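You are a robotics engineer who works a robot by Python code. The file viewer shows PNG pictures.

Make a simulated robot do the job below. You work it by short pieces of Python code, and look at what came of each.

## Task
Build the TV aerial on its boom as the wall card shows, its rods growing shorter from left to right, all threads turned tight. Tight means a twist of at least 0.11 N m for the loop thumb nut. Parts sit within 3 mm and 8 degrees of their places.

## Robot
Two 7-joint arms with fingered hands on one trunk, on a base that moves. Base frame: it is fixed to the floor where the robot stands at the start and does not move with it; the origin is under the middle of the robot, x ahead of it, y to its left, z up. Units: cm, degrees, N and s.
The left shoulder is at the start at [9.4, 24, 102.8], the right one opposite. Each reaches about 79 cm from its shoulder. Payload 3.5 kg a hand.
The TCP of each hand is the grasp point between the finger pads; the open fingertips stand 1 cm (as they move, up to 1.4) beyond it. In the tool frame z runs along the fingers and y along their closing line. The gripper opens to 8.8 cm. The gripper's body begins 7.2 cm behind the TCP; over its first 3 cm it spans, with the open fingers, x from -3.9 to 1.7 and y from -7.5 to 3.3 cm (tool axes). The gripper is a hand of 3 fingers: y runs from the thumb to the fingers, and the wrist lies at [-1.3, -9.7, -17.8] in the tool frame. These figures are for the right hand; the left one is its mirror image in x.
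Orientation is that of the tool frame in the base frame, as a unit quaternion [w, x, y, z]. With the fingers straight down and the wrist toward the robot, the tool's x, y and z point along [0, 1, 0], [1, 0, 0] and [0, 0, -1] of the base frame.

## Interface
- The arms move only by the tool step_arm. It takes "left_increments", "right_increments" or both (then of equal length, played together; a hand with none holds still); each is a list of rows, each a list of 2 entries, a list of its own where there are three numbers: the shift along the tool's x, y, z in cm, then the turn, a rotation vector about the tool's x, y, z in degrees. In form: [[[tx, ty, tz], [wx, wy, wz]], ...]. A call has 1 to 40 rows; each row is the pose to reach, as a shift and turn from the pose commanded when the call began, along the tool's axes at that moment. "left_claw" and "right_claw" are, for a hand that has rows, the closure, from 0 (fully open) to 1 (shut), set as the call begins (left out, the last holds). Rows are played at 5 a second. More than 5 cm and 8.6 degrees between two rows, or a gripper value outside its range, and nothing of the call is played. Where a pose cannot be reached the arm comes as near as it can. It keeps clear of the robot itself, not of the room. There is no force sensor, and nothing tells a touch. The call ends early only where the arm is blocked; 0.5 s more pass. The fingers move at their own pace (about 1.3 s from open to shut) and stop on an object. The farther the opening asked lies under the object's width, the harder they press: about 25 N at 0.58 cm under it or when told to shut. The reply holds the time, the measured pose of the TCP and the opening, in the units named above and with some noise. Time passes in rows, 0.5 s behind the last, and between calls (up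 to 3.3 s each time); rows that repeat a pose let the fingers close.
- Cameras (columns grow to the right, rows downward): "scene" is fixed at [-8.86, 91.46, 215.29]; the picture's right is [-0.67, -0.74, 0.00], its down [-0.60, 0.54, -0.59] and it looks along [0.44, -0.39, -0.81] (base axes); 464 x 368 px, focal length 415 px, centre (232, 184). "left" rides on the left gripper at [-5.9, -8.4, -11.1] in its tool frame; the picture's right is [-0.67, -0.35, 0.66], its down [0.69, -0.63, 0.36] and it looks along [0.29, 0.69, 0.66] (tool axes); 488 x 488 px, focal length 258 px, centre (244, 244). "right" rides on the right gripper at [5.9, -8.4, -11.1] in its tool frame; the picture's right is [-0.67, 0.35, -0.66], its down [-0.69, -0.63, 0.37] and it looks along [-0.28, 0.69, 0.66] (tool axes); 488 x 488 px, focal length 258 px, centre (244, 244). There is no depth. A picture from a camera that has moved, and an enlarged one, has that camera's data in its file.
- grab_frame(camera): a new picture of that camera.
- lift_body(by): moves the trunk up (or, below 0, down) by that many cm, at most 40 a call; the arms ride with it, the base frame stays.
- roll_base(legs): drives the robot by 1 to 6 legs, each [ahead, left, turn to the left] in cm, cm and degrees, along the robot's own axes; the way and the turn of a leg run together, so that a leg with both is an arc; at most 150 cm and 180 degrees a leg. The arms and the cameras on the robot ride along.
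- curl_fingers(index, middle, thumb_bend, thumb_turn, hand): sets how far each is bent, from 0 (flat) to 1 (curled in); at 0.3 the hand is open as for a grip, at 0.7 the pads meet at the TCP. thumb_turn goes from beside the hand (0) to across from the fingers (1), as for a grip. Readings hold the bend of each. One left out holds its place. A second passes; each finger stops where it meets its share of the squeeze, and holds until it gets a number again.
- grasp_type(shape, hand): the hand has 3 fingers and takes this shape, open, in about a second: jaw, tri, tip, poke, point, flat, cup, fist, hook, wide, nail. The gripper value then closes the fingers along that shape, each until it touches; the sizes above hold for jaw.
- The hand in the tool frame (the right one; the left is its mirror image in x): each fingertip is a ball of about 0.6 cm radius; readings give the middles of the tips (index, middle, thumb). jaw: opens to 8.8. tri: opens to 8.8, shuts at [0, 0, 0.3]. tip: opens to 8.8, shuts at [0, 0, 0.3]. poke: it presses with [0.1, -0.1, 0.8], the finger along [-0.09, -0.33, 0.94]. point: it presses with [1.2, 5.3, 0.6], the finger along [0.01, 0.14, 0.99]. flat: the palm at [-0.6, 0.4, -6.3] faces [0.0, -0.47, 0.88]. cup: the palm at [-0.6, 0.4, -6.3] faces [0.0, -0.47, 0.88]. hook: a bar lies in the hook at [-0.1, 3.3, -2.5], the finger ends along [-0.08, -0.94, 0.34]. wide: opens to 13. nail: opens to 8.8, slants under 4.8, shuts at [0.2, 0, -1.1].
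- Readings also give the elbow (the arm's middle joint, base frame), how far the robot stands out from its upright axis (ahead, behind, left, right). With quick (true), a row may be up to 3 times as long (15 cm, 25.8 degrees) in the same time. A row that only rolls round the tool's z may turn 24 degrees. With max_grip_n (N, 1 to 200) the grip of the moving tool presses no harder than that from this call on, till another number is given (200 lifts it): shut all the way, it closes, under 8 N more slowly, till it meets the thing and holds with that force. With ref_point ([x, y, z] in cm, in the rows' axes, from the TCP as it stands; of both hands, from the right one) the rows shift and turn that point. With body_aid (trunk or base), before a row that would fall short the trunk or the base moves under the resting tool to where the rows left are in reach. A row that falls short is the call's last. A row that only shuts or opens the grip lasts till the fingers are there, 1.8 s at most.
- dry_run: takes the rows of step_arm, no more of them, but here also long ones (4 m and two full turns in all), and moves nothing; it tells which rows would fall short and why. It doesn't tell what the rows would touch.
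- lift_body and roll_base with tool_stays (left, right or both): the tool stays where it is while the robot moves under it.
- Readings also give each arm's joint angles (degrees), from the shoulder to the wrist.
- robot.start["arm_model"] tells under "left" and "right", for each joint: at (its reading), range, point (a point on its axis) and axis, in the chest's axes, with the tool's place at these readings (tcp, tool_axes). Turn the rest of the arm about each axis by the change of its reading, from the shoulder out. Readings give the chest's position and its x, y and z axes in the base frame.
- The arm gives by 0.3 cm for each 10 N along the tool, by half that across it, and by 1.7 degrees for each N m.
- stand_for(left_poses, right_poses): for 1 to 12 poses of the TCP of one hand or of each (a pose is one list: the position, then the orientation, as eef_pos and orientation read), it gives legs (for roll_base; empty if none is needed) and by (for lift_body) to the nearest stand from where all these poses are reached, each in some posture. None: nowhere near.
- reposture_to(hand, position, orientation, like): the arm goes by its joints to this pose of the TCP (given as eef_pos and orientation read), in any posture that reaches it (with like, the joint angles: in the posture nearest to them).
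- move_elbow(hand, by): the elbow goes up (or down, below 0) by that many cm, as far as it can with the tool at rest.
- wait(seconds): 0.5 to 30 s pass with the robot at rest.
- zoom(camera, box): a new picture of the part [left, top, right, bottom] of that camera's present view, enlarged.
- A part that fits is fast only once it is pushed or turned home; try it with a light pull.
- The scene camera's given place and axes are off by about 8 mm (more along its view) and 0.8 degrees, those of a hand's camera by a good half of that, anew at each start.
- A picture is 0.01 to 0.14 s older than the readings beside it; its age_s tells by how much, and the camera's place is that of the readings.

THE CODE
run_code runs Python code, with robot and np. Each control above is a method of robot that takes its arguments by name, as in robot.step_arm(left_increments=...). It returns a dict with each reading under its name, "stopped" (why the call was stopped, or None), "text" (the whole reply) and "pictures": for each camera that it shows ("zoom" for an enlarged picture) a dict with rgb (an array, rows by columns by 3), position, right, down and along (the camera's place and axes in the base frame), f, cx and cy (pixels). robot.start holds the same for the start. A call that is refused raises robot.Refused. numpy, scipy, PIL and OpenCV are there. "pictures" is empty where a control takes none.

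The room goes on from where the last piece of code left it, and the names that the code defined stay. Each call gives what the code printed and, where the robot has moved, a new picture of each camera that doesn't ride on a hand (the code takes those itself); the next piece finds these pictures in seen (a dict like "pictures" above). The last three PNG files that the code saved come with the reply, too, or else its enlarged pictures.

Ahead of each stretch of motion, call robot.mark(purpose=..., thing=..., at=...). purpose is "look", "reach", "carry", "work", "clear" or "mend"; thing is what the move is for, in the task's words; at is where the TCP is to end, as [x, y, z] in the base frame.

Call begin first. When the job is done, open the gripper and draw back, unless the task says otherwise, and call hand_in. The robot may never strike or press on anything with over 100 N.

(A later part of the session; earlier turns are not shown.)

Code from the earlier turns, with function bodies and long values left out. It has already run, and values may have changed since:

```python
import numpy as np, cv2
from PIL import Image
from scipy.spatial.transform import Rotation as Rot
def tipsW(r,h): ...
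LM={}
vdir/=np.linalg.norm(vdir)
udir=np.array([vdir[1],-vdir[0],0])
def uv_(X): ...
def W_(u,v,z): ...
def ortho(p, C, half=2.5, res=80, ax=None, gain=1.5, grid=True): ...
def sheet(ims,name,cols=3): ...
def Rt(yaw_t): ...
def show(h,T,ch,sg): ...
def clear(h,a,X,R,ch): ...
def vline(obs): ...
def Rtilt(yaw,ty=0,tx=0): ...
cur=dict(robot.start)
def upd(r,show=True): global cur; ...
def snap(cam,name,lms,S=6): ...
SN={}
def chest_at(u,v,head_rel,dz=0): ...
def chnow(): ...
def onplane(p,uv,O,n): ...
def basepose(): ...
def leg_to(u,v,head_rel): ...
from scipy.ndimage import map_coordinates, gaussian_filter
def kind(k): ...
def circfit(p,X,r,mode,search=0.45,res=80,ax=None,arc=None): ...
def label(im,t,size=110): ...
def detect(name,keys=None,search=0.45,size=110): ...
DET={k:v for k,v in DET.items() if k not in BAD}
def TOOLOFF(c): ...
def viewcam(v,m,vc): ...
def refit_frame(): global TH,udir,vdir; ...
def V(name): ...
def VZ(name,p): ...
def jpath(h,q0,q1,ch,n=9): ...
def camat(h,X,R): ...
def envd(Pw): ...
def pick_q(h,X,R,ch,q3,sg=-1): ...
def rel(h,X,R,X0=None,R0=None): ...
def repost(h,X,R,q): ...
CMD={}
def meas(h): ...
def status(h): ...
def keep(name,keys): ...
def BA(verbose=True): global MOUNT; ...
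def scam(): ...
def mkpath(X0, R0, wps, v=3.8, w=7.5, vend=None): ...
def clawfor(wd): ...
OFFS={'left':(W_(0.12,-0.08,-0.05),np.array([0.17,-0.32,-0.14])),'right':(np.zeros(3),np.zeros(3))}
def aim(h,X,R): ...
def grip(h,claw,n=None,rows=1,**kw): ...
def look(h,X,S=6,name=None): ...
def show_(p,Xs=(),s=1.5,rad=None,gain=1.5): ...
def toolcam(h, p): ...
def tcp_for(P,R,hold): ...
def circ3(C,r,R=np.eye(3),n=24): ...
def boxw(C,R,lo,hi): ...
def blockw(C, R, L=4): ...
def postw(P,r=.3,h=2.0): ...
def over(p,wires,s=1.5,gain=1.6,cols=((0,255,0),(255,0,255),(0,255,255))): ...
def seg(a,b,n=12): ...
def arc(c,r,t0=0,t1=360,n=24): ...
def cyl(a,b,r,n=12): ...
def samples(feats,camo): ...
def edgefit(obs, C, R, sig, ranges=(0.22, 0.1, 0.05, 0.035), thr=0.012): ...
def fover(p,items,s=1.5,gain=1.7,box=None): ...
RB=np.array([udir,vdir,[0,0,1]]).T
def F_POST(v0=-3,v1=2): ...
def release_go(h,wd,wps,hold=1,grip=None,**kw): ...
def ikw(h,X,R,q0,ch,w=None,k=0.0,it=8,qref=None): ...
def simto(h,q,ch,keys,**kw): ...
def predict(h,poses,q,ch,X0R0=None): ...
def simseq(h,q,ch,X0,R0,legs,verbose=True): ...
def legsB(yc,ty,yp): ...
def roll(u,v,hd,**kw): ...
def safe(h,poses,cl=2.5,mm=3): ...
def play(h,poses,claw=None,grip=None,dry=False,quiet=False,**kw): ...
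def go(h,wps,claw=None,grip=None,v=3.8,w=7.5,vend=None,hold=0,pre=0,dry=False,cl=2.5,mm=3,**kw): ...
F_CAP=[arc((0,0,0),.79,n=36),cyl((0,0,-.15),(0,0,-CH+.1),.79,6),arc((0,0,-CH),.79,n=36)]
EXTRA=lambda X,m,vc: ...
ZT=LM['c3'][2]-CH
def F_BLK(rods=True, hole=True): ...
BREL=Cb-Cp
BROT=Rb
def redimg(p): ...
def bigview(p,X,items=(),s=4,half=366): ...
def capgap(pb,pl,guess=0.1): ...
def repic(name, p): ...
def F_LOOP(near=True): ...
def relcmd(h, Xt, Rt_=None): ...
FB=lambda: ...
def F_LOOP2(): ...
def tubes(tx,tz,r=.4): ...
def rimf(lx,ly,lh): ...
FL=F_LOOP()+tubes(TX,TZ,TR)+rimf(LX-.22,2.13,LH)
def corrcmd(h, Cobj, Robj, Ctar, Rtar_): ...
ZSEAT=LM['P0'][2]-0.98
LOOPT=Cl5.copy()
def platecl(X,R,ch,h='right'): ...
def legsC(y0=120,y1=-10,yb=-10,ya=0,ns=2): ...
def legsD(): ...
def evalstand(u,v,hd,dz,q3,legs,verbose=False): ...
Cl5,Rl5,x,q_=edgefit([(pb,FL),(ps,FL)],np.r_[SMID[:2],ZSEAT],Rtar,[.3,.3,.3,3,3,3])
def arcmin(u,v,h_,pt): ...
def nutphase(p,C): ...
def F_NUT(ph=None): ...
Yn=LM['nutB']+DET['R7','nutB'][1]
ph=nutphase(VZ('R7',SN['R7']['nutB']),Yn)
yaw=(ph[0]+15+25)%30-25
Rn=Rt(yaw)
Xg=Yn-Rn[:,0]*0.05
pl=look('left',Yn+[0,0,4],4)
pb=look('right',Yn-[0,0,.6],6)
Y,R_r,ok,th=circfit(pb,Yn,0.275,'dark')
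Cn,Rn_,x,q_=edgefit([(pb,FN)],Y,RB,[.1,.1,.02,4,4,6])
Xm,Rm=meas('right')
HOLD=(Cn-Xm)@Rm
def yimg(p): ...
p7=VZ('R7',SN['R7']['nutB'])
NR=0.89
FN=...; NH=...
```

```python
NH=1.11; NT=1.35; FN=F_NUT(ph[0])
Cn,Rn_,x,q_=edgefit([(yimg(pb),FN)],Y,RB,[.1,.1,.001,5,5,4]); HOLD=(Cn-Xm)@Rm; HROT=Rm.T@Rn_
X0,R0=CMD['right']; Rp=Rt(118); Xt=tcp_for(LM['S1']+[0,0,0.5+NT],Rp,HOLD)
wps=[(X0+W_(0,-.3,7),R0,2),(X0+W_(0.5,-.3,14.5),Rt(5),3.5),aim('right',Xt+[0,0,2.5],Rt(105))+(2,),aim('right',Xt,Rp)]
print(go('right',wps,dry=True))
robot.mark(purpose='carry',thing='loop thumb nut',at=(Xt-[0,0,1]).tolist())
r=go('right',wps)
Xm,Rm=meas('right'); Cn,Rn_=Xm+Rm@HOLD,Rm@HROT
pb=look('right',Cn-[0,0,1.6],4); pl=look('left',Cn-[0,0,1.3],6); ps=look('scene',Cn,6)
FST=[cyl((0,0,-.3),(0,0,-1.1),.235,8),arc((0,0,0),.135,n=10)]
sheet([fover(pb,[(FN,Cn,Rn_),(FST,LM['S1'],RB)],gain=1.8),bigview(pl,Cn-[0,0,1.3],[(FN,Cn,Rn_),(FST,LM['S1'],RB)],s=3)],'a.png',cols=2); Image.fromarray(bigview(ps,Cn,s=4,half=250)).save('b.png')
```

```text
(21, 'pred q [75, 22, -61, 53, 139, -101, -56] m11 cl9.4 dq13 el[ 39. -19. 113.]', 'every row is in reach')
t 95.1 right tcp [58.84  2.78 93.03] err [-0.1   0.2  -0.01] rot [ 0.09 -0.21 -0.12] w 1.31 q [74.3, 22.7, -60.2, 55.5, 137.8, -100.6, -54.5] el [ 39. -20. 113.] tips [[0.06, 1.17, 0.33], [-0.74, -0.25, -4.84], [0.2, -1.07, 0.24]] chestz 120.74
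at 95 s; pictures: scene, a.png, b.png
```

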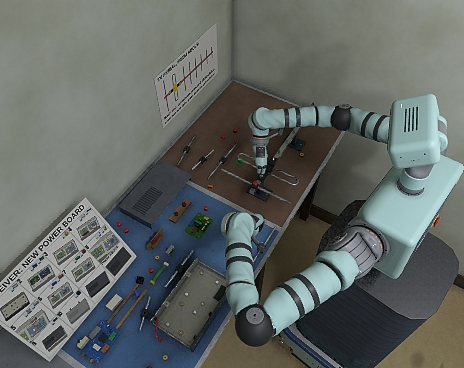

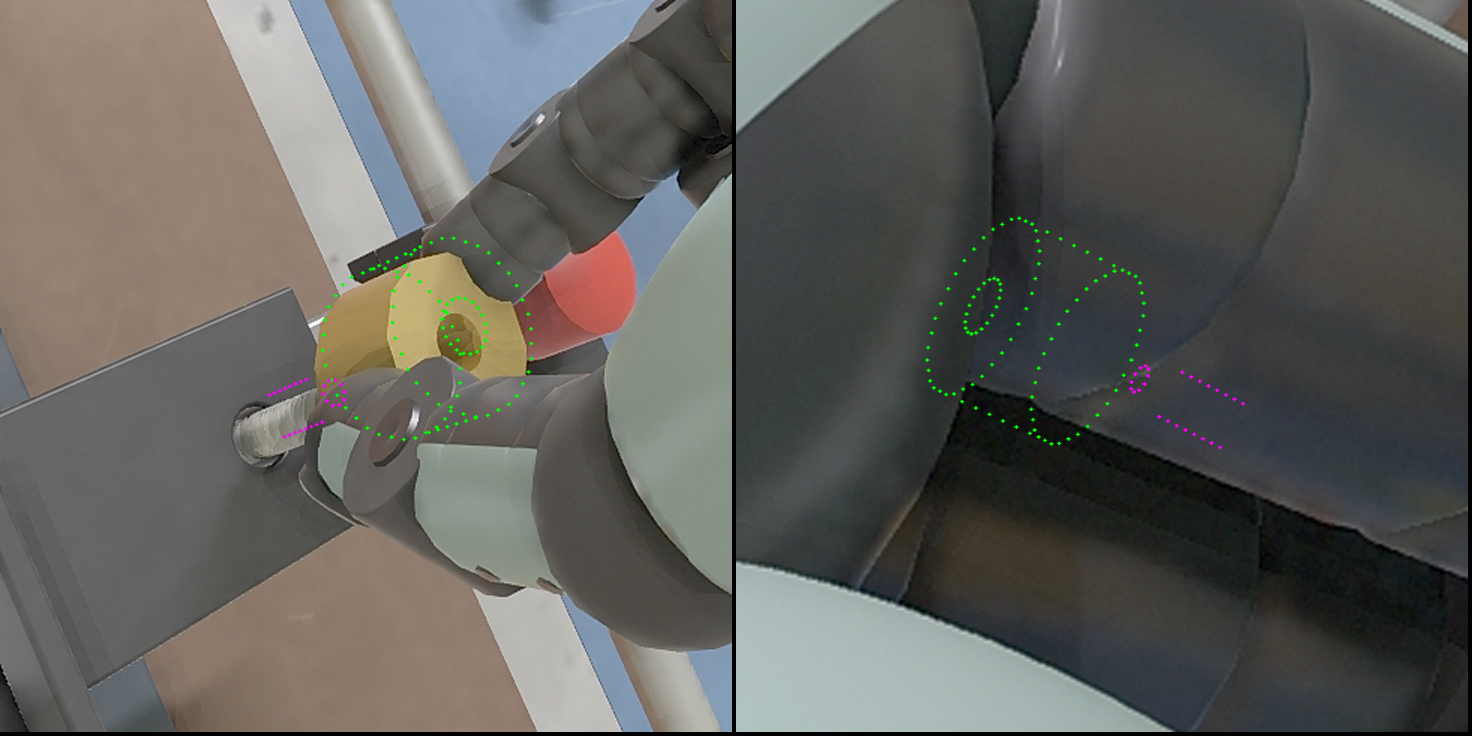

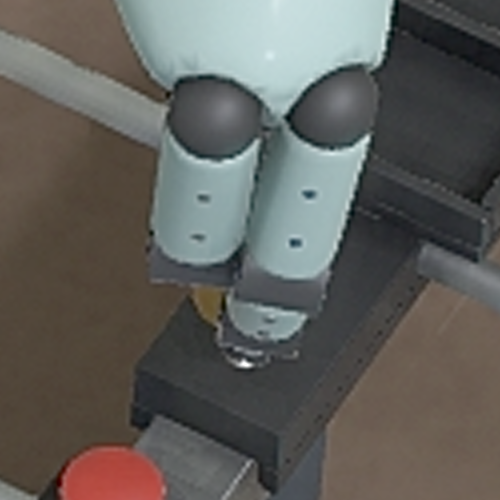

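```python
def studpos(p,k,wide=None):
    s=1 if k=='S1' else -1
    F=[arc((s*5.19,0,0),.3,n=20),seg((s*6.35,-1.31,0),(s*6.35,1.31,0),12),seg((s*6.35,1.31,0),(s*2.2,1.31,0),14),seg((s*6.35,-1.31,0),(s*2.2,-1.31,0),14)]
    C,R,x,q1=edgefit([(p,F)],LOOPT,Rl5,[.2,.2,.003,.01,.01,.1]); P=LM[k]+(C-LOOPT)
    P2,_,x2,q2=edgefit([(p,[cyl((0,0,-.35),(0,0,-1.1),.235,10)])],P,RB,[.05,.05,.003,.01,.01,.01],ranges=(.08,.05,.035))
    print('bar shift',uv_(C-LOOPT),round(q1,2),'stud shift',x2[:2],round(q2,2)); return P2,(F,C,R)
LOOPT=Cl5.copy(); LOOPT[2]=ZSEAT-0.03; LOOPT=LOOPT+vdir*0.02
Ps,it=studpos(pb,'S1')
res_=[edgefit([(yimg(pb),FN)],Cn+Rm@np.array([a,b,0]),Rn_,[.15,.15,.08,4,4,8]) for a,b in((0,0),(.05,-.1))]
Cn2,Rn2,x,q_=max(res_,key=lambda o:o[3]); print(x,q_,'in tool',(Cn2-Xm)@Rm,'axis',uv_(Rn2[:,2]))
print('nut bottom - stud',uv_(Cn2-Rn2[:,2]*NT-Ps))
sheet([fover(pb,[(FN,Cn2,Rn2),(FST,Ps,RB),it],gain=1.8)],'a.png',cols=1)
```

```text
bar shift [ 0.1  -0.16  0.  ] 0.72 stud shift [ 0.01 -0.01] 0.95
[-0.18  0.01  0.01  0.77  1.28 -2.46] 0.5288461538461539 in tool [ 0.05 -0.24 -0.25] axis [0.02 0.02 1.  ]
nut bottom - stud [-0.13  0.32  0.5 ]
at 95 s; pictures: a.png
```

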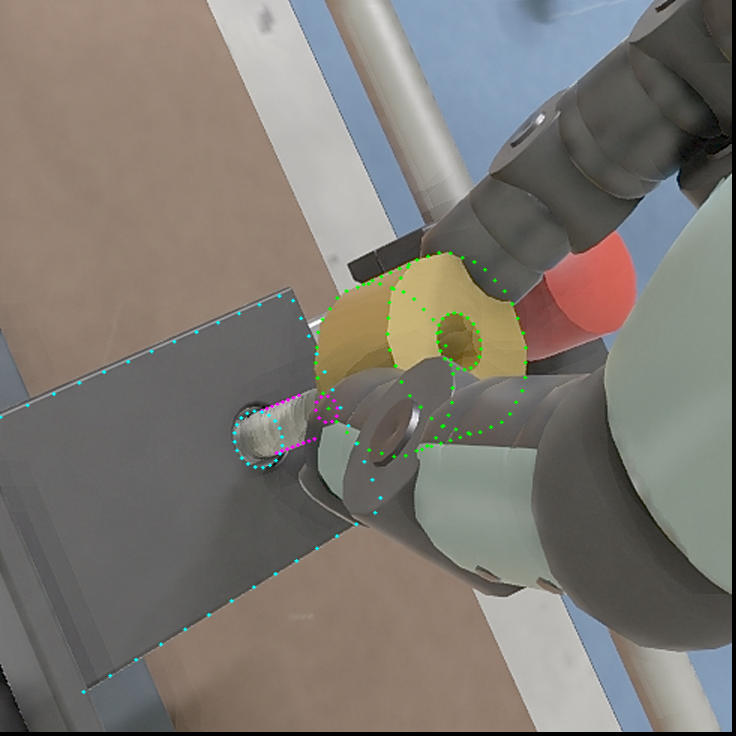

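```python
def xf(feats,C,R,O):
    # features of an object (pose C,R; z up, level) moved into a frame with axes RB at origin O
    T=RB.T@R; t=(C-O)@RB; out=[]
    for f in feats:
        if f[0]=='seg': out.append(('seg',T@f[1]+t,T@f[2]+t,f[3]))
        elif f[0]=='arc': out.append(('arc',T@f[1]+t,f[2],f[3]))
        else: out.append(('cyl',T@f[1]+t,T@f[2]+t,f[3],f[4]))
    return out
PLACED={'P0':(LM['P0']+BREL,BROT,True)}
def staticf(O):
    F=xf(FL,LOOPT,Rl5,O)
    for k,(C,R,cap) in PLACED.items():
        if np.linalg.norm(C-O)<16: F+=xf(F_BLK(hole=False),C,R,O)+(xf(F_CAP,LM[k]+[0,0,.32],RB,O) if cap else [])
    return F
def refcam(h,O,zooms):
    # pose error of the present hand camera from fixed things; returns a function that corrects its pictures
    ps_=[look(h,X,S) for X,S in zooms]; F=staticf(O)
    C,R,x,q_=edgefit([(p,F) for p in ps_],O,RB,[.12,.12,.12,.15,.15,.15],ranges=(.2,.1,.06,.05)); print('cam fix',x,round(q_,2))
    G_=RB@R.T
    def fix(p):
        q=dict(p); q['position']=O+G_@(p['position']-C)
        for k in('right','down','along'): q[k]=G_@p[k]
        return q
    return fix,[fix(p) for p in ps_],F
O=LM['S1']; fix,pw,F=refcam('right',O,[(LOOPT,2.2),(LM['P0']-[0,0,1],3),(O-[0,0,1],4)])
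pb2=fix(pb); Ps2,it=studpos(pb2,'S1')
Cn3,Rn3,x,q_=edgefit([(yimg(pb2),FN)],Cn2+(pb2['position']-pb['position']),Rn2,[.15,.15,.03,4,4,8]); print(x,'nut bottom - stud',uv_(Cn3-Rn3[:,2]*NT-Ps2))
sheet([fover(p,[(F,O,RB)],s=1.3,gain=1.8) for p in pw[:2]],'a.png',cols=2)
```

```text
cam fix [ 0.09 -0.13  0.03 -0.1  -0.17 -0.13] 0.26
bar shift [-0.   -0.05  0.  ] 0.72 stud shift [ 0.01 -0.01] 0.95
[ 0.06  0.03  0.    0.28  0.05 -1.05] nut bottom - stud [-0.13  0.33  0.46]
at 95 s; pictures: a.png
```

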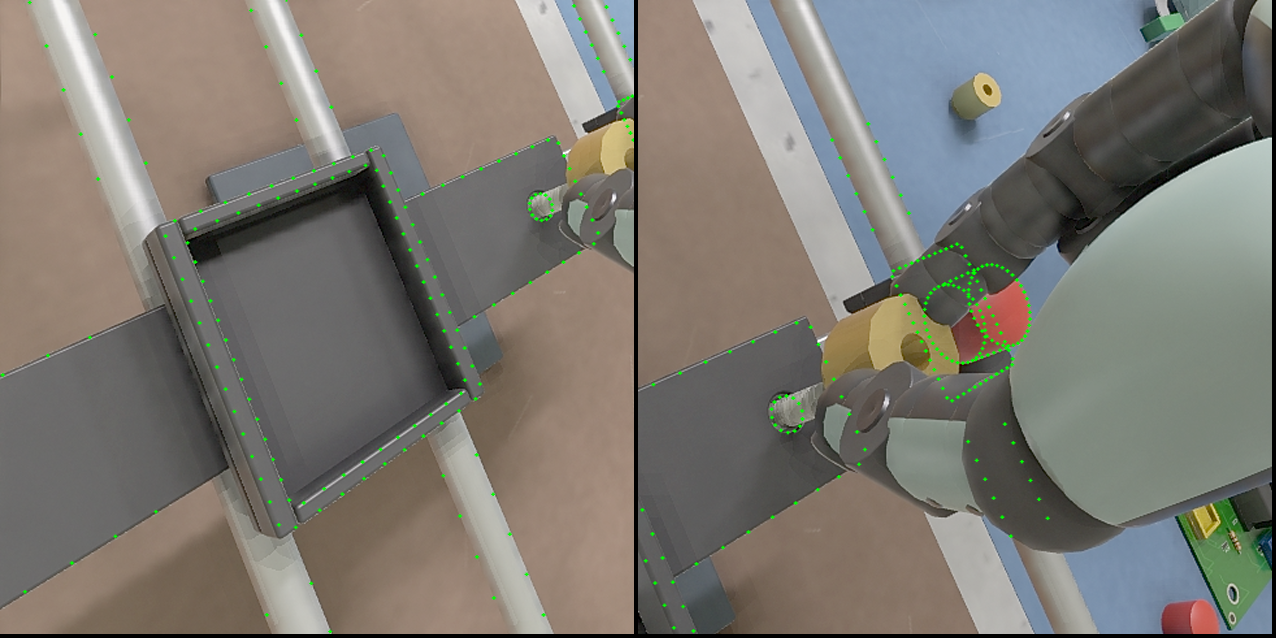

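```python
X0,R0=CMD['right']; d=W_(0.13,-0.325,0)
r=play('right',[(X0+d+[0,0,-z],R0) for z in(.1,.35,.6,.85)])
def nutstate(k,guessC,guessR,FNl=None,S=4.5,side=None):
    pb=look('right',LM[k]-[0,0,.1],S); Ps,it=studpos(pb,k); Xm,Rm=meas('right'); FNl=FNl or FN
    res_=[edgefit([(yimg(pb),FNl)],guessC+[0,0,dz],guessR@Rot.from_euler('z',a,degrees=True).as_matrix(),[.15,.15,.12,4,4,8]) for a in(0,10,-10) for dz in(0,.15)]
    C,R,x,q_=max(res_,key=lambda o:o[3])
    print('q %.2f'%q_,'top-stud',uv_(C-Ps),'bottom-stud',uv_(C-R[:,2]*NT-Ps),'in tool',(C-Xm)@Rm,'turn %.1f'%np.degrees(np.arctan2(R[:,0]@vdir,R[:,0]@udir)))
    return C,R,fover(pb,[(FNl,C,R),(FST,Ps,RB),it],gain=1.8)
Cn,Rn_,im=nutstate('S1',Cn2+d+[0,0,-.85],Rn2); sheet([im,bigview(look('scene',Cn,6),Cn,s=4,half=300)],'a.png',cols=2)
```

```text
t 96.2 right tcp [59.16  2.23 92.23] err [ 0.09 -0.03  0.04] rot [ 0.04 -0.11 -0.01] w 1.31 q [73.7, 22.2, -60.1, 53.9, 137.4, -100.6, -55.9] el [ 39. -20. 113.] tips [[0.06, 1.17, 0.33], [-0.74, -0.25, -4.84], [0.2, -1.07, 0.24]] chestz 120.73
bar shift [ 0.11 -0.03 -0.  ] 0.75 stud shift [-0.03  0.01] 0.95
q 0.56 top-stud [ 0.09 -0.02  1.08] bottom-stud [ 0.06 -0.04 -0.26] in tool [ 0.01  0.14 -0.28] turn 129.5
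at 96 s; pictures: scene, a.png
```

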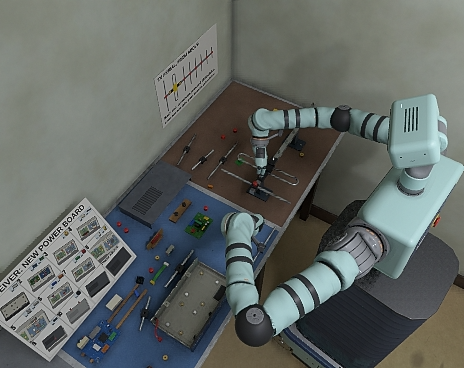

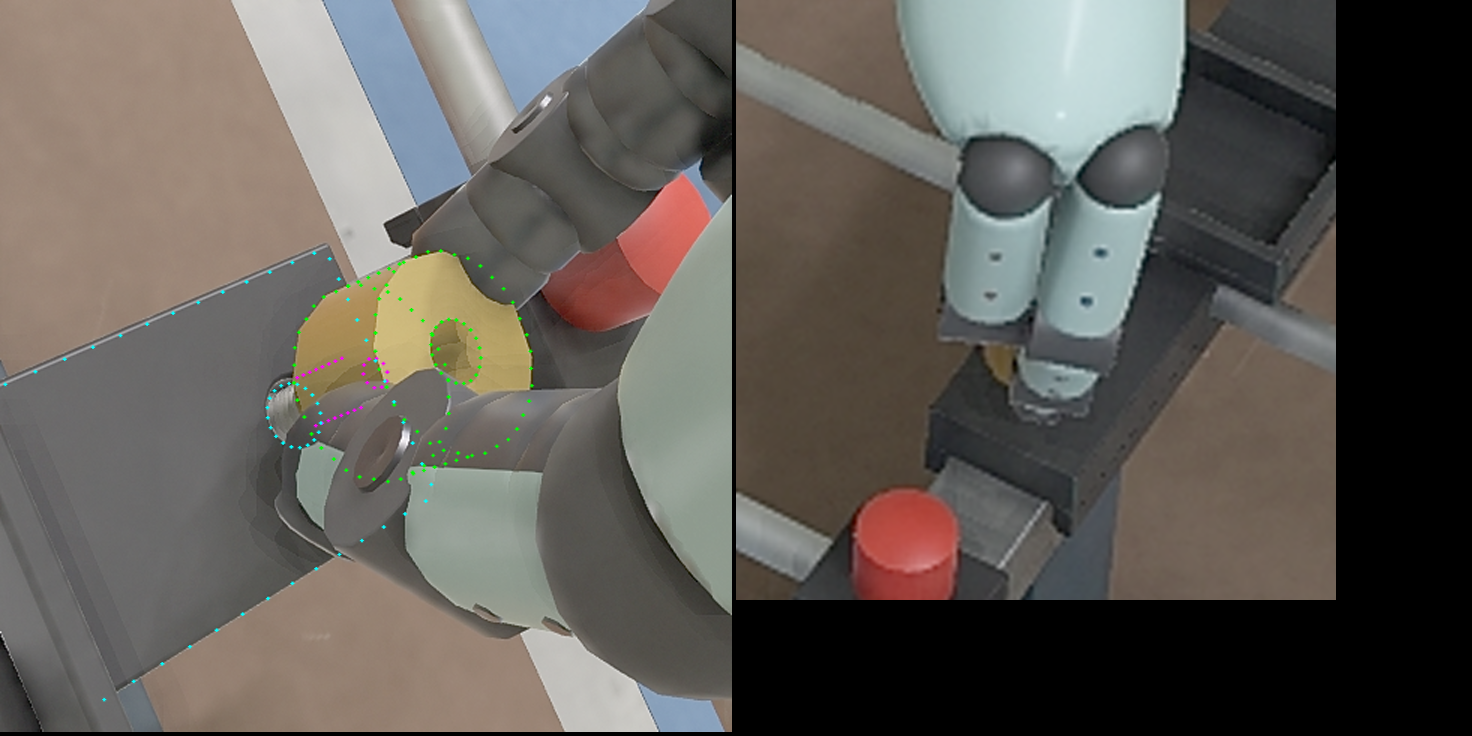

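```python
X0,R0=CMD['right']; d=R0[:,1]*0.12
r=play('right',[(X0+d*.6+[0,0,-.15],R0),(X0+d+[0,0,-.3],R0)])
Cn,Rn_,im=nutstate('S1',Cn+[0,0,-.25],Rn_); sheet([im],'a.png',cols=1)
```

```text
t 96.9 right tcp [59.1   2.39 91.9 ] err [0.08 0.03 0.01] rot [ 0.04 -0.11 -0.01] w 1.31 q [73.5, 21.8, -60.1, 53.7, 137.0, -100.4, -56.2] el [ 39. -19. 112.] tips [[0.06, 1.17, 0.33], [-0.74, -0.25, -4.84], [0.2, -1.07, 0.24]] chestz 120.73
bar shift [ 0.05 -0.11  0.  ] 0.68 stud shift [-0.03  0.  ] 0.95
q 0.56 top-stud [ 0.08 -0.04  0.9 ] bottom-stud [ 0.03 -0.08 -0.45] in tool [ 0.15 -0.11 -0.43] turn 136.0
at 97 s; pictures: scene, a.png
```

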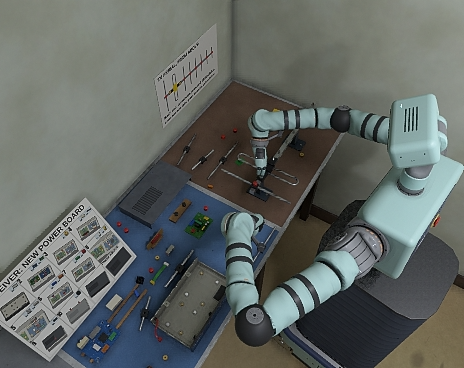

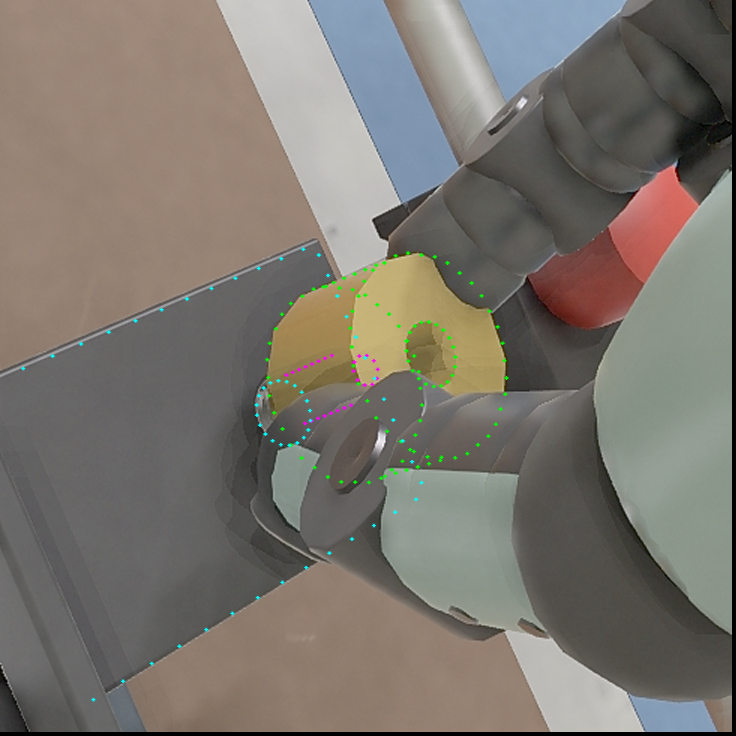

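```python
def cyaw(h='right'):
    y=uv_(CMD[h][1][:,1]); return np.degrees(np.arctan2(y[1],y[0]))
def stroke(y1,dz=0,hold=np.array([0.05,0,0]),step=11,front=False,d=np.zeros(3),**kw):
    X0,R0=CMD['right']; P=X0+R0@hold; y0=cyaw(); n=int(np.ceil(abs(y1-y0)/step))+1
    w=np.ones(n); w[0]=.55; w[-1]=.45; s=np.cumsum(w)/w.sum(); poses=[]
    for t_ in s:
        R=Rot.from_euler('z',(y1-y0)*t_,degrees=True).as_matrix()@R0
        poses.append((P+d*t_+[0,0,dz*(min(1,t_*2.5) if front else t_)]-R@hold,R))
    return poses
def dostroke(poses,**kw):
    s=safe('right',poses); t=play('right',poses,dry=True)
    if not t.startswith('every row'): raise RuntimeError(t)
    return play('right',poses,**kw)
robot.mark(purpose='work',thing='loop thumb nut',at=LM['S1'].tolist())
y0=cyaw(); r=dostroke(stroke(-12,-0.4,front=True))
def nutstate(k,gz,gturn,S=4.5,FNl=None):
    pb=look('right',LM[k]-[0,0,.1],S); Ps,it=studpos(pb,k); Xm,Rm=meas('right'); FNl=FNl or FN
    res_=[edgefit([(yimg(pb),FNl)],Ps+[0,0,gz+dz],RB@Rot.from_euler('z',gturn+a,degrees=True).as_matrix(),[.03,.03,.3,2,2,8]) for a in(0,10,-10) for dz in(-.2,0,.2)]
    C,R,x,q_=max(res_,key=lambda o:o[3]); turn=np.degrees(np.arctan2(R[:,0]@vdir,R[:,0]@udir))
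    print('q %.2f'%q_,'top-stud',uv_(C-Ps),'in tool',(C-Xm)@Rm,'turn %.1f'%turn,'rel hand %.1f'%((turn-cyaw()+15)%30-15))
    return C[2]-Ps[2],turn,fover(pb,[(FNl,C,R),(FST,Ps,RB),it],gain=1.8)
gz,turn,im=nutstate('S1',0.45,0); sheet([im,bigview(look('scene',Cn,6),Cn,s=4,half=300)],'a.png',cols=2)
```

```text
t 99.9 right tcp [59.03  2.49 91.67] err [0.07 0.2  0.18] rot [-0.1   0.4  -0.26] w 1.34 q [69.7, 29.1, -71.6, 98.1, 64.6, -102.0, 118.2] el [ 38. -24. 111.] tips [[0.15, 1.11, 0.31], [-0.74, -0.25, -4.84], [-0.05, -1.17, 0.15]] chestz 120.85
bar shift [ 0.12  0.07 -0.  ] 0.75 stud shift [0.01 0.  ] 0.7
q 0.58 top-stud [-0.    0.01  0.52] in tool [-0.02  0.01 -0.28] turn -3.8 rel hand 8.2
at 100 s; pictures: scene, a.png
```

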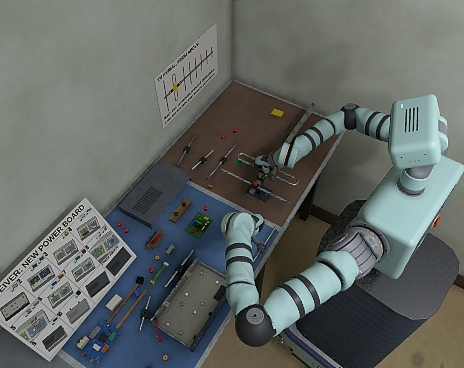

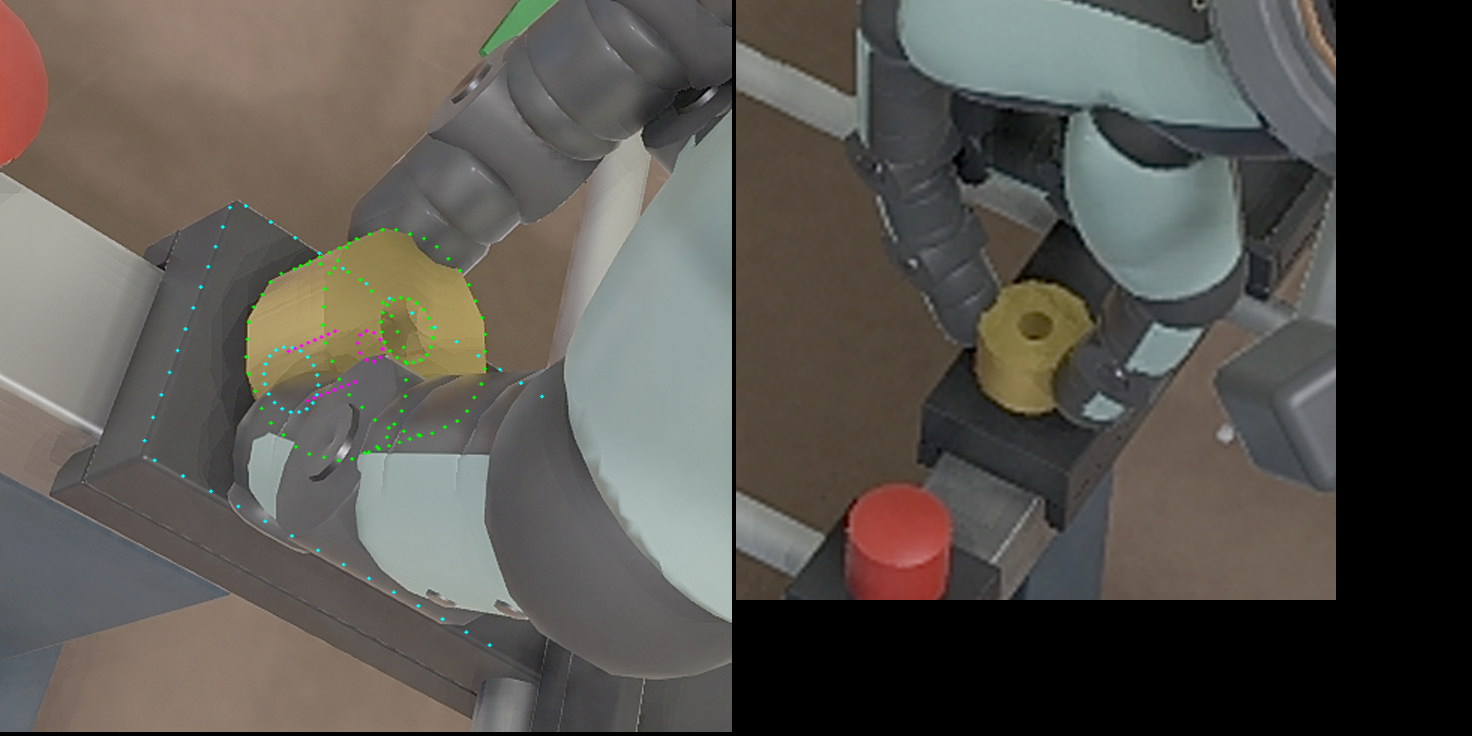

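```python
def nutz_scene(k,gz):
    ps=look('scene',LM[k],6); best=max([edgefit([(yimg(ps),F_NUT())],LM[k]+[0,0,gz+dz],RB,[.02,.02,.3,.5,.5,.01],ranges=(.15,.1,.07)) for dz in(-.15,0,.15)],key=lambda o:o[3])
    return round(float(best[0][2]-LM[k][2]),3),round(float(best[3]),2)
print(nutz_scene('S1',.5))
for k in('S1','S2'):
  for ya,yb in((138,-42),(128,-22),(138,-12),(108,-42)):
    X0=LM[k]+[0,0,.2]; q=np.array(cur['right_joint angles'])
    L=[('b',[(X0,Rt(50),0),(X0,Rt(ya),0)]),('t',[(X0,Rt(50),0),(X0,Rt(yb),0)])]*3
    q,_,_,o=simseq('right',q,chnow(),*CMD['right'],L,False); print(k,ya,yb,'m%.0f cl%.1f err%.1f q6 %.0f'%(o[:,7].min(),o[:,11].min(),o[:,12].max(),np.abs(o[:,5]).min()),q.round(0),o[:,:7].min(0).round(0),o[:,:7].max(0).round(0))
```

```text
(0.446, 0.31)
S1 138 -42 m13 cl12.9 err0.0 q6 42 [  84.   22.  -86.   87.   87. -114.  157.] [  69.   11.  -87.   32.   61. -123.  -74.] [ 84.  41. -64. 100. 151. -42. 157.]
S1 128 -22 m16 cl12.9 err0.0 q6 42 [  82.   28.  -85.   95.   74. -101.  135.] [  69.   17.  -87.   43.   61. -108.  -68.] [ 82.  41. -64. 100. 148. -42. 135.]
S1 138 -12 m12 cl12.9 err0.0 q6 41 [ 81.  31. -86.  97.  69. -92. 124.] [  69.   11.  -88.   32.   61. -118.  -74.] [ 81.  42. -64. 100. 152. -41. 124.]
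S1 108 -42 m15 cl12.9 err0.0 q6 44 [  83.   22.  -84.   87.   86. -116.  157.] [  69.   20.  -85.   59.   61. -124.  -54.] [ 83.  41. -64. 100. 138. -44. 157.]
S2 138 -42 m9 cl12.2 err0.0 q6 40 [  78.   39.  -83.   98.   80. -109.  149.] [  66.   25.  -85.   39.   61. -123.  -77.] [ 78.  55. -64. 105. 155. -40. 149.]
S2 128 -22 m11 cl12.2 err0.0 q6 39 [ 76.  45. -83. 103.  68. -93. 125.] [  66.   29.  -86.   47.   61. -114.  -72.] [ 76.  56. -64. 105. 153. -39. 125.]
S2 138 -12 m8 cl12.2 err0.0 q6 39 [ 75.  48. -83. 105.  64. -84. 113.] [  66.   25.  -86.   39.   61. -123.  -78.] [ 78.  56. -64. 105. 156. -39. 113.]
S2 108 -42 m20 cl12.2 err0.0 q6 40 [  78.   39.  -83.   98.   80. -110.  149.] [  66.   31.  -84.   61.   61. -116.  -61.] [ 78.  55. -64. 105. 144. -40. 149.]
at 100 s; pictures: 586_zoom.png
```

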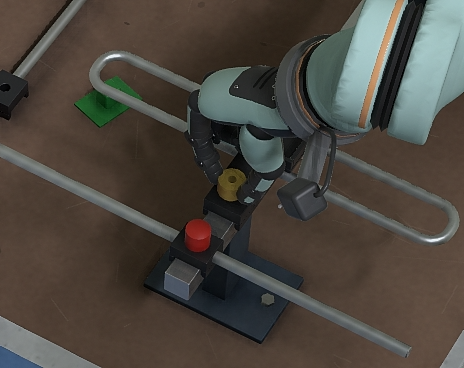

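```python
r=dostroke(stroke(-42,-0.0),quiet=True); print(nutz_scene('S1',.45))
p_=stroke(138,0.15,step=15); r=dostroke([CMD['right']]*2+p_,claw=clawfor(2.7))
gz,turn,im=nutstate('S1',0.45,turn); sheet([im],'a.png',cols=1)
```

```text
(0.33, 0.04)
t 105.4 right tcp [59.07  2.43 91.62] err [ 0.06  0.06 -0.02] rot [-0.06  0.1  -0.18] w 2.81 q [79.5, 12.3, -63.2, 34.6, 147.3, -118.8, -71.1] el [ 40. -14. 114.] tips [[0.0, 1.98, 0.34], [-0.68, -0.2, -4.05], [-0.02, -1.99, 0.31]] chestz 120.81
bar shift [ 0.09 -0.03  0.  ] 0.75 stud shift [-0.01 -0.01] 0.65
q 0.84 top-stud [ 0.07 -0.02  0.4 ] in tool [ 0.09 -0.06 -0.21] turn -6.0 rel hand 6.0
at 105 s; pictures: scene, a.png
```

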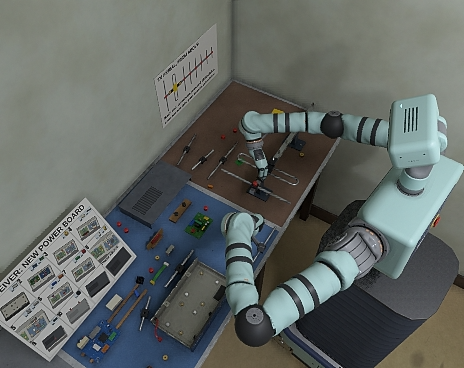

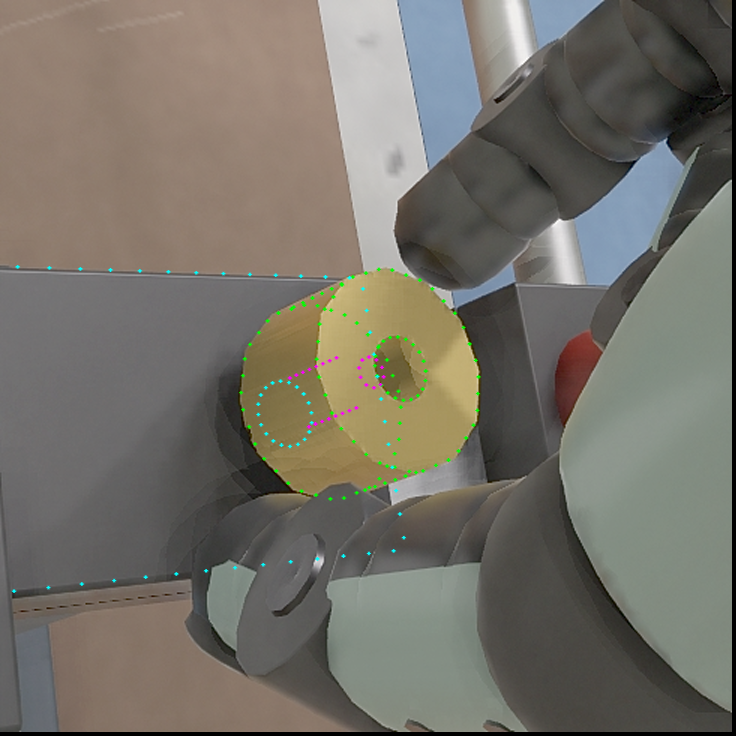

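```python
def cycle(k,feed=-0.12,back=0.06,n=10,y0=138,y1=-42,ret=True,S=4.5):
    global gz,turn
    r=dostroke([CMD['right']]+stroke(y1,feed,step=13),claw=1.0,grip=n)
    g1,t1,im1=nutstate(k,gz,turn,S)
    if not ret: gz,turn=g1,t1; return [im1]
    r=dostroke([CMD['right']]+stroke(y0,back,step=15),claw=clawfor(2.7))
    gz,turn,im2=nutstate(k,gz,t1,S); return [im1,im2]
ims=cycle('S1'); sheet(ims,'a.png',cols=2)
```

```text
Traceback (most recent call last):
  File "code100", line 9, in <module>
    ims=cycle('S1'); sheet(ims,'a.png',cols=2)
  File "code100", line 4, in cycle
    r=dostroke([CMD['right']]+stroke(y1,feed,step=13),claw=1.0,grip=n)
  File "code97", line 13, in dostroke
    if not t.startswith('every row'): raise RuntimeError(t)
                                      ^^^^^^^^^^^^^^^^^^^^^
RuntimeError: right hand would fall short: row 16 (row 16: the arm is stretched; short by 0.1 cm and 167.0 degrees; another posture of the arm reaches the last pose; with body_aid the robot looks for a place from which the rows are in reach)
right fingertips at the last pose, as now bent (base frame): [[57.5, 18.8, 91.2], [55.1, 19.1, 95.5], [53.8, 20.4, 91.2]]
at 105 s; pictures: scene
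```

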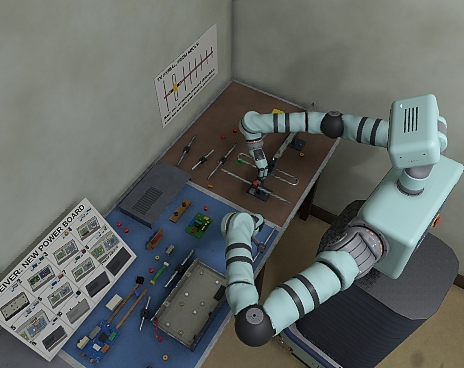

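```python
def cycle(k,feed=-0.12,back=0.06,n=10,y0=138,y1=-40,ret=True,S=4.5):
    global gz,turn
    r=dostroke([CMD['right']]+stroke(y1,feed,step=13),claw=1.0,grip=n)
    g1,t1,im1=nutstate(k,gz,turn,S)
    if not ret: gz,turn=g1,t1; return [im1]
    r=dostroke([CMD['right']]+stroke(y0,back,step=15),claw=clawfor(2.7))
    gz,turn,im2=nutstate(k,gz,t1,S); return [im1,im2]
ims=cycle('S1'); sheet(ims,'a.png',cols=2)
```

```text
t 109.8 right tcp [58.88  2.36 91.56] err [-0.06  0.05  0.04] rot [-0.19  0.29  0.17] w 1.39 q [68.6, 19.0, -67.0, 88.8, 77.1, -130.5, 152.5] el [ 38. -19. 109.] tips [[0.07, 1.21, 0.32], [-0.64, -0.14, -4.92], [0.02, -1.19, 0.16]] chestz 120.9
bar shift [ 0.02 -0.01  0.  ] 0.7 stud shift [0.02 0.01] 0.65
q 0.58 top-stud [0.04 0.03 0.4 ] in tool [ 0.12  0.06 -0.27] turn -0.9 rel hand 9.1
t 114.1 right tcp [59.14  2.34 91.63] err [ 0.13 -0.04  0.05] rot [-0.29 -0.19 -0.18] w 2.8 q [79.0, 11.8, -61.3, 34.0, 145.9, -119.6, -71.0] el [ 40. -13. 114.] tips [[0.0, 1.93, 0.31], [-0.68, -0.28, -3.98], [-0.01, -2.0, 0.29]] chestz 120.86
bar shift [ 0.05 -0.05  0.  ] 0.72 stud shift [0.06 0.01] 0.8
q 0.88 top-stud [-0.01 -0.    0.56] in tool [ 0.09  0.09 -0.36] turn -1.9 rel hand 10.1
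at 114 s; pictures: scene, a.png
```

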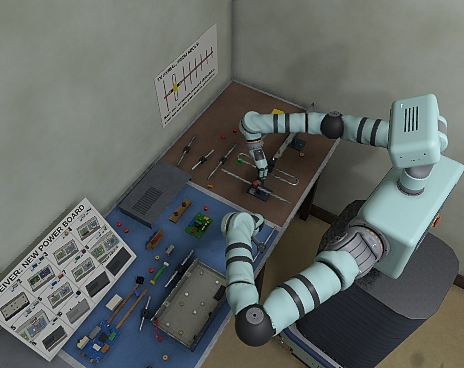

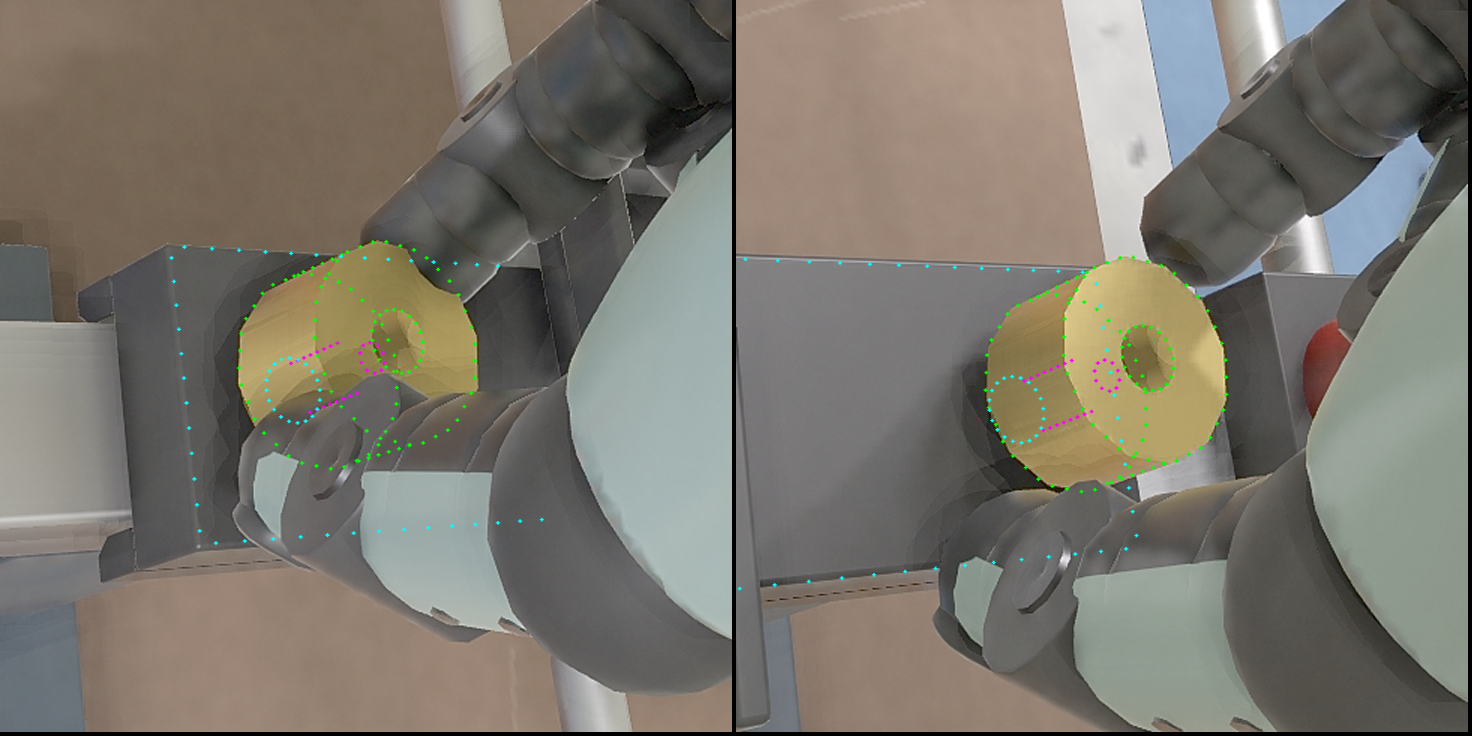

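```python
NP=[]
def nutz(k,tag='',S=3.0,show=False):
    # nut top over the stud tip, with the camera pose refined on fixed parts in the same pictures
    O=LM[k]; ps_=[look('right',O-[0,0,.3],S),look('right',LOOPT,2.0)]; F=staticf(O)
    C,R,x,q_=edgefit([(p,F) for p in ps_],O,RB,[.15,.15,.15,.15,.15,.15],ranges=(.2,.1,.05,.035))
    best=max([edgefit([(yimg(ps_[0]),FN)],C+[0,0,z],RB@Rot.from_euler('z',a,degrees=True).as_matrix(),[.02,.02,.3,1,1,8],ranges=(.2,.1,.05,.035)) for a in(0,10,-10) for z in(.2,.45)],key=lambda o:o[3])
    turn=np.degrees(np.arctan2(best[1][:,0]@vdir,best[1][:,0]@udir))
    NP.append((tag,k,ps_,C,R,best)); print(tag,'cam',x[:3],'q %.2f %.2f'%(q_,best[3]),'nut-stud',uv_(best[0]-C).round(3).tolist(),'turn %.1f'%turn)
    return fover(ps_[0],[(FN,best[0],best[1]),(F,C,R)],gain=1.8)
im=nutz('S1','c2'); print(nutz_scene('S1',.45))
ps=look('scene',LM['S1'],6); pl=look('left',LM['S1'],6)
sheet([im,bigview(ps,LM['S1'],s=4,half=300)],'a.png',cols=2)
```

```text
c2 cam [ 0.06 -0.    0.08] q 0.26 0.82 nut-stud [0.03, 0.003, 0.425] turn -0.8
(0.319, 0.09)
at 114 s; pictures: a.png
```

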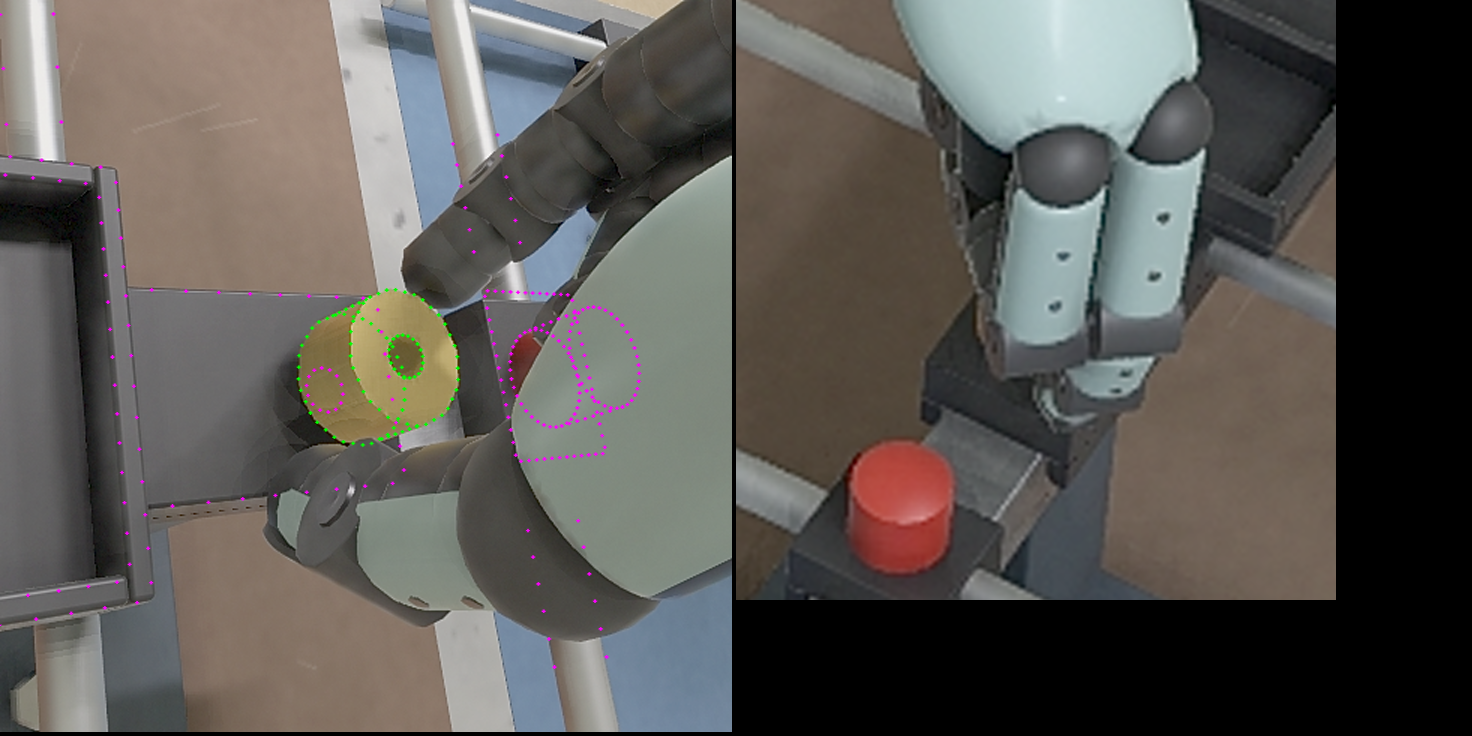

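```python
def cycle(k,tag,feed=-0.12,back=0.06,n=10,y0=138,y1=-40,ret=True):
    r=dostroke([CMD['right']]+stroke(y1,feed,step=13,front=True),claw=1.0,grip=n)
    ims=[nutz(k,tag+'e')]
    if ret:
        r=dostroke([CMD['right']]+stroke(y0,back,step=15),claw=clawfor(2.7)); ims.append(nutz(k,tag))
    return ims
ims=cycle('S1','c3',feed=-0.25,back=0.22); sheet(ims,'a.png',cols=2)
```

```text
t 118.6 right tcp [58.97  2.36 91.38] err [0.03 0.06 0.05] rot [-0.06  0.51 -0.15] w 1.46 q [71.6, 20.6, -71.5, 89.0, 78.7, -126.2, 153.3] el [ 39. -19. 111.] tips [[-0.08, 1.22, 0.29], [-0.68, -0.18, -4.92], [0.0, -1.14, 0.23]] chestz 120.88
c3e cam [0.01 0.09 0.  ] q 0.26 0.50 nut-stud [0.02, 0.014, 0.412] turn 7.2
t 122.8 right tcp [59.23  2.39 91.54] err [ 0.22  0.02 -0.01] rot [-0.17 -0.38 -0.02] w 2.89 q [79.3, 12.9, -63.1, 35.6, 146.9, -118.0, -71.0] el [ 41. -14. 114.] tips [[0.03, 1.88, 0.32], [-0.7, -0.33, -4.05], [-0.02, -1.97, 0.16]] chestz 120.69
c3 cam [ 0.11 -0.06  0.06] q 0.25 0.79 nut-stud [0.026, -0.002, 0.4] turn -2.9
at 123 s; pictures: scene, a.png
```

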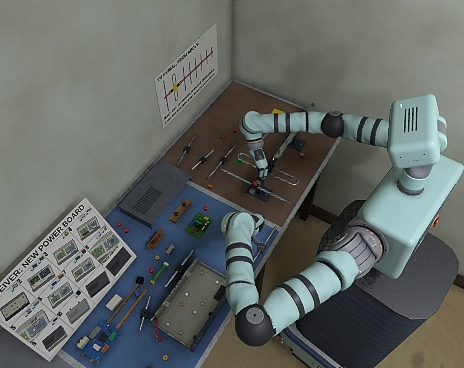

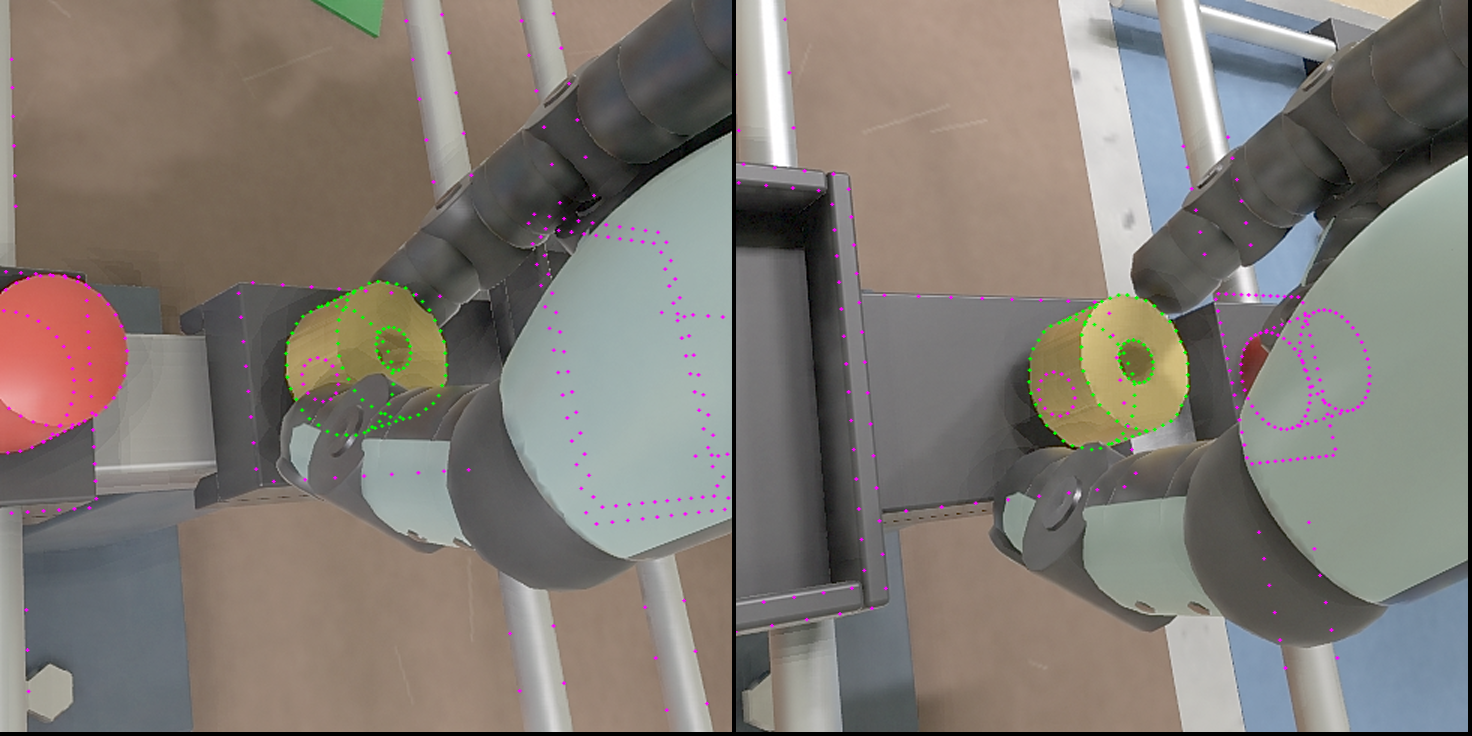

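```python
import inspect
print(CMD['right'][0],cyaw()); status('right')
robot.mark(purpose='work',thing='loop thumb nut on the left stud',at=[round(float(x),1) for x in CMD['right'][0]])
ims=cycle('S1','s4',feed=-0.12,back=0.07)
sheet(ims,'a.png',2)
```

```text
[55.68 19.69 91.55] 137.99999999999997
t 122.8 right tcp [59.23  2.39 91.54] err [ 0.22  0.02 -0.01] rot [-0.17 -0.38 -0.02] w 2.89 q [79.3, 12.9, -63.1, 35.6, 146.9, -118.0, -71.0] el [ 41. -14. 114.] tips [[0.03, 1.88, 0.32], [-0.7, -0.33, -4.05], [-0.02, -1.97, 0.16]] chestz 120.69
t 127.2 right tcp [58.85  2.46 91.42] err [-0.1   0.16 -0.01] rot [0.   0.41 0.01] w 1.53 q [69.0, 19.2, -67.9, 88.7, 77.3, -129.6, 152.4] el [ 39. -18. 110.] tips [[0.08, 1.17, 0.3], [-0.66, -0.18, -4.88], [-0.1, -1.23, 0.24]] chestz 120.85
s4e cam [0.05 0.1  0.12] q 0.25 0.47 nut-stud [0.014, 0.012, 0.356] turn 3.1
t 131.5 right tcp [58.98  2.51 91.6 ] err [-0.03  0.14  0.1 ] rot [ 0.03  0.16 -0.08] w 2.73 q [79.2, 11.9, -62.0, 34.3, 145.9, -119.0, -70.8] el [ 40. -14. 114.] tips [[-0.04, 1.93, 0.31], [-0.81, -0.44, -4.02], [-0.02, -2.04, 0.34]] chestz 120.78
s4 cam [ 0.04 -0.02  0.19] q 0.26 0.83 nut-stud [0.034, 0.003, 0.35] turn 2.6
at 131 s; pictures: scene, a.png
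```

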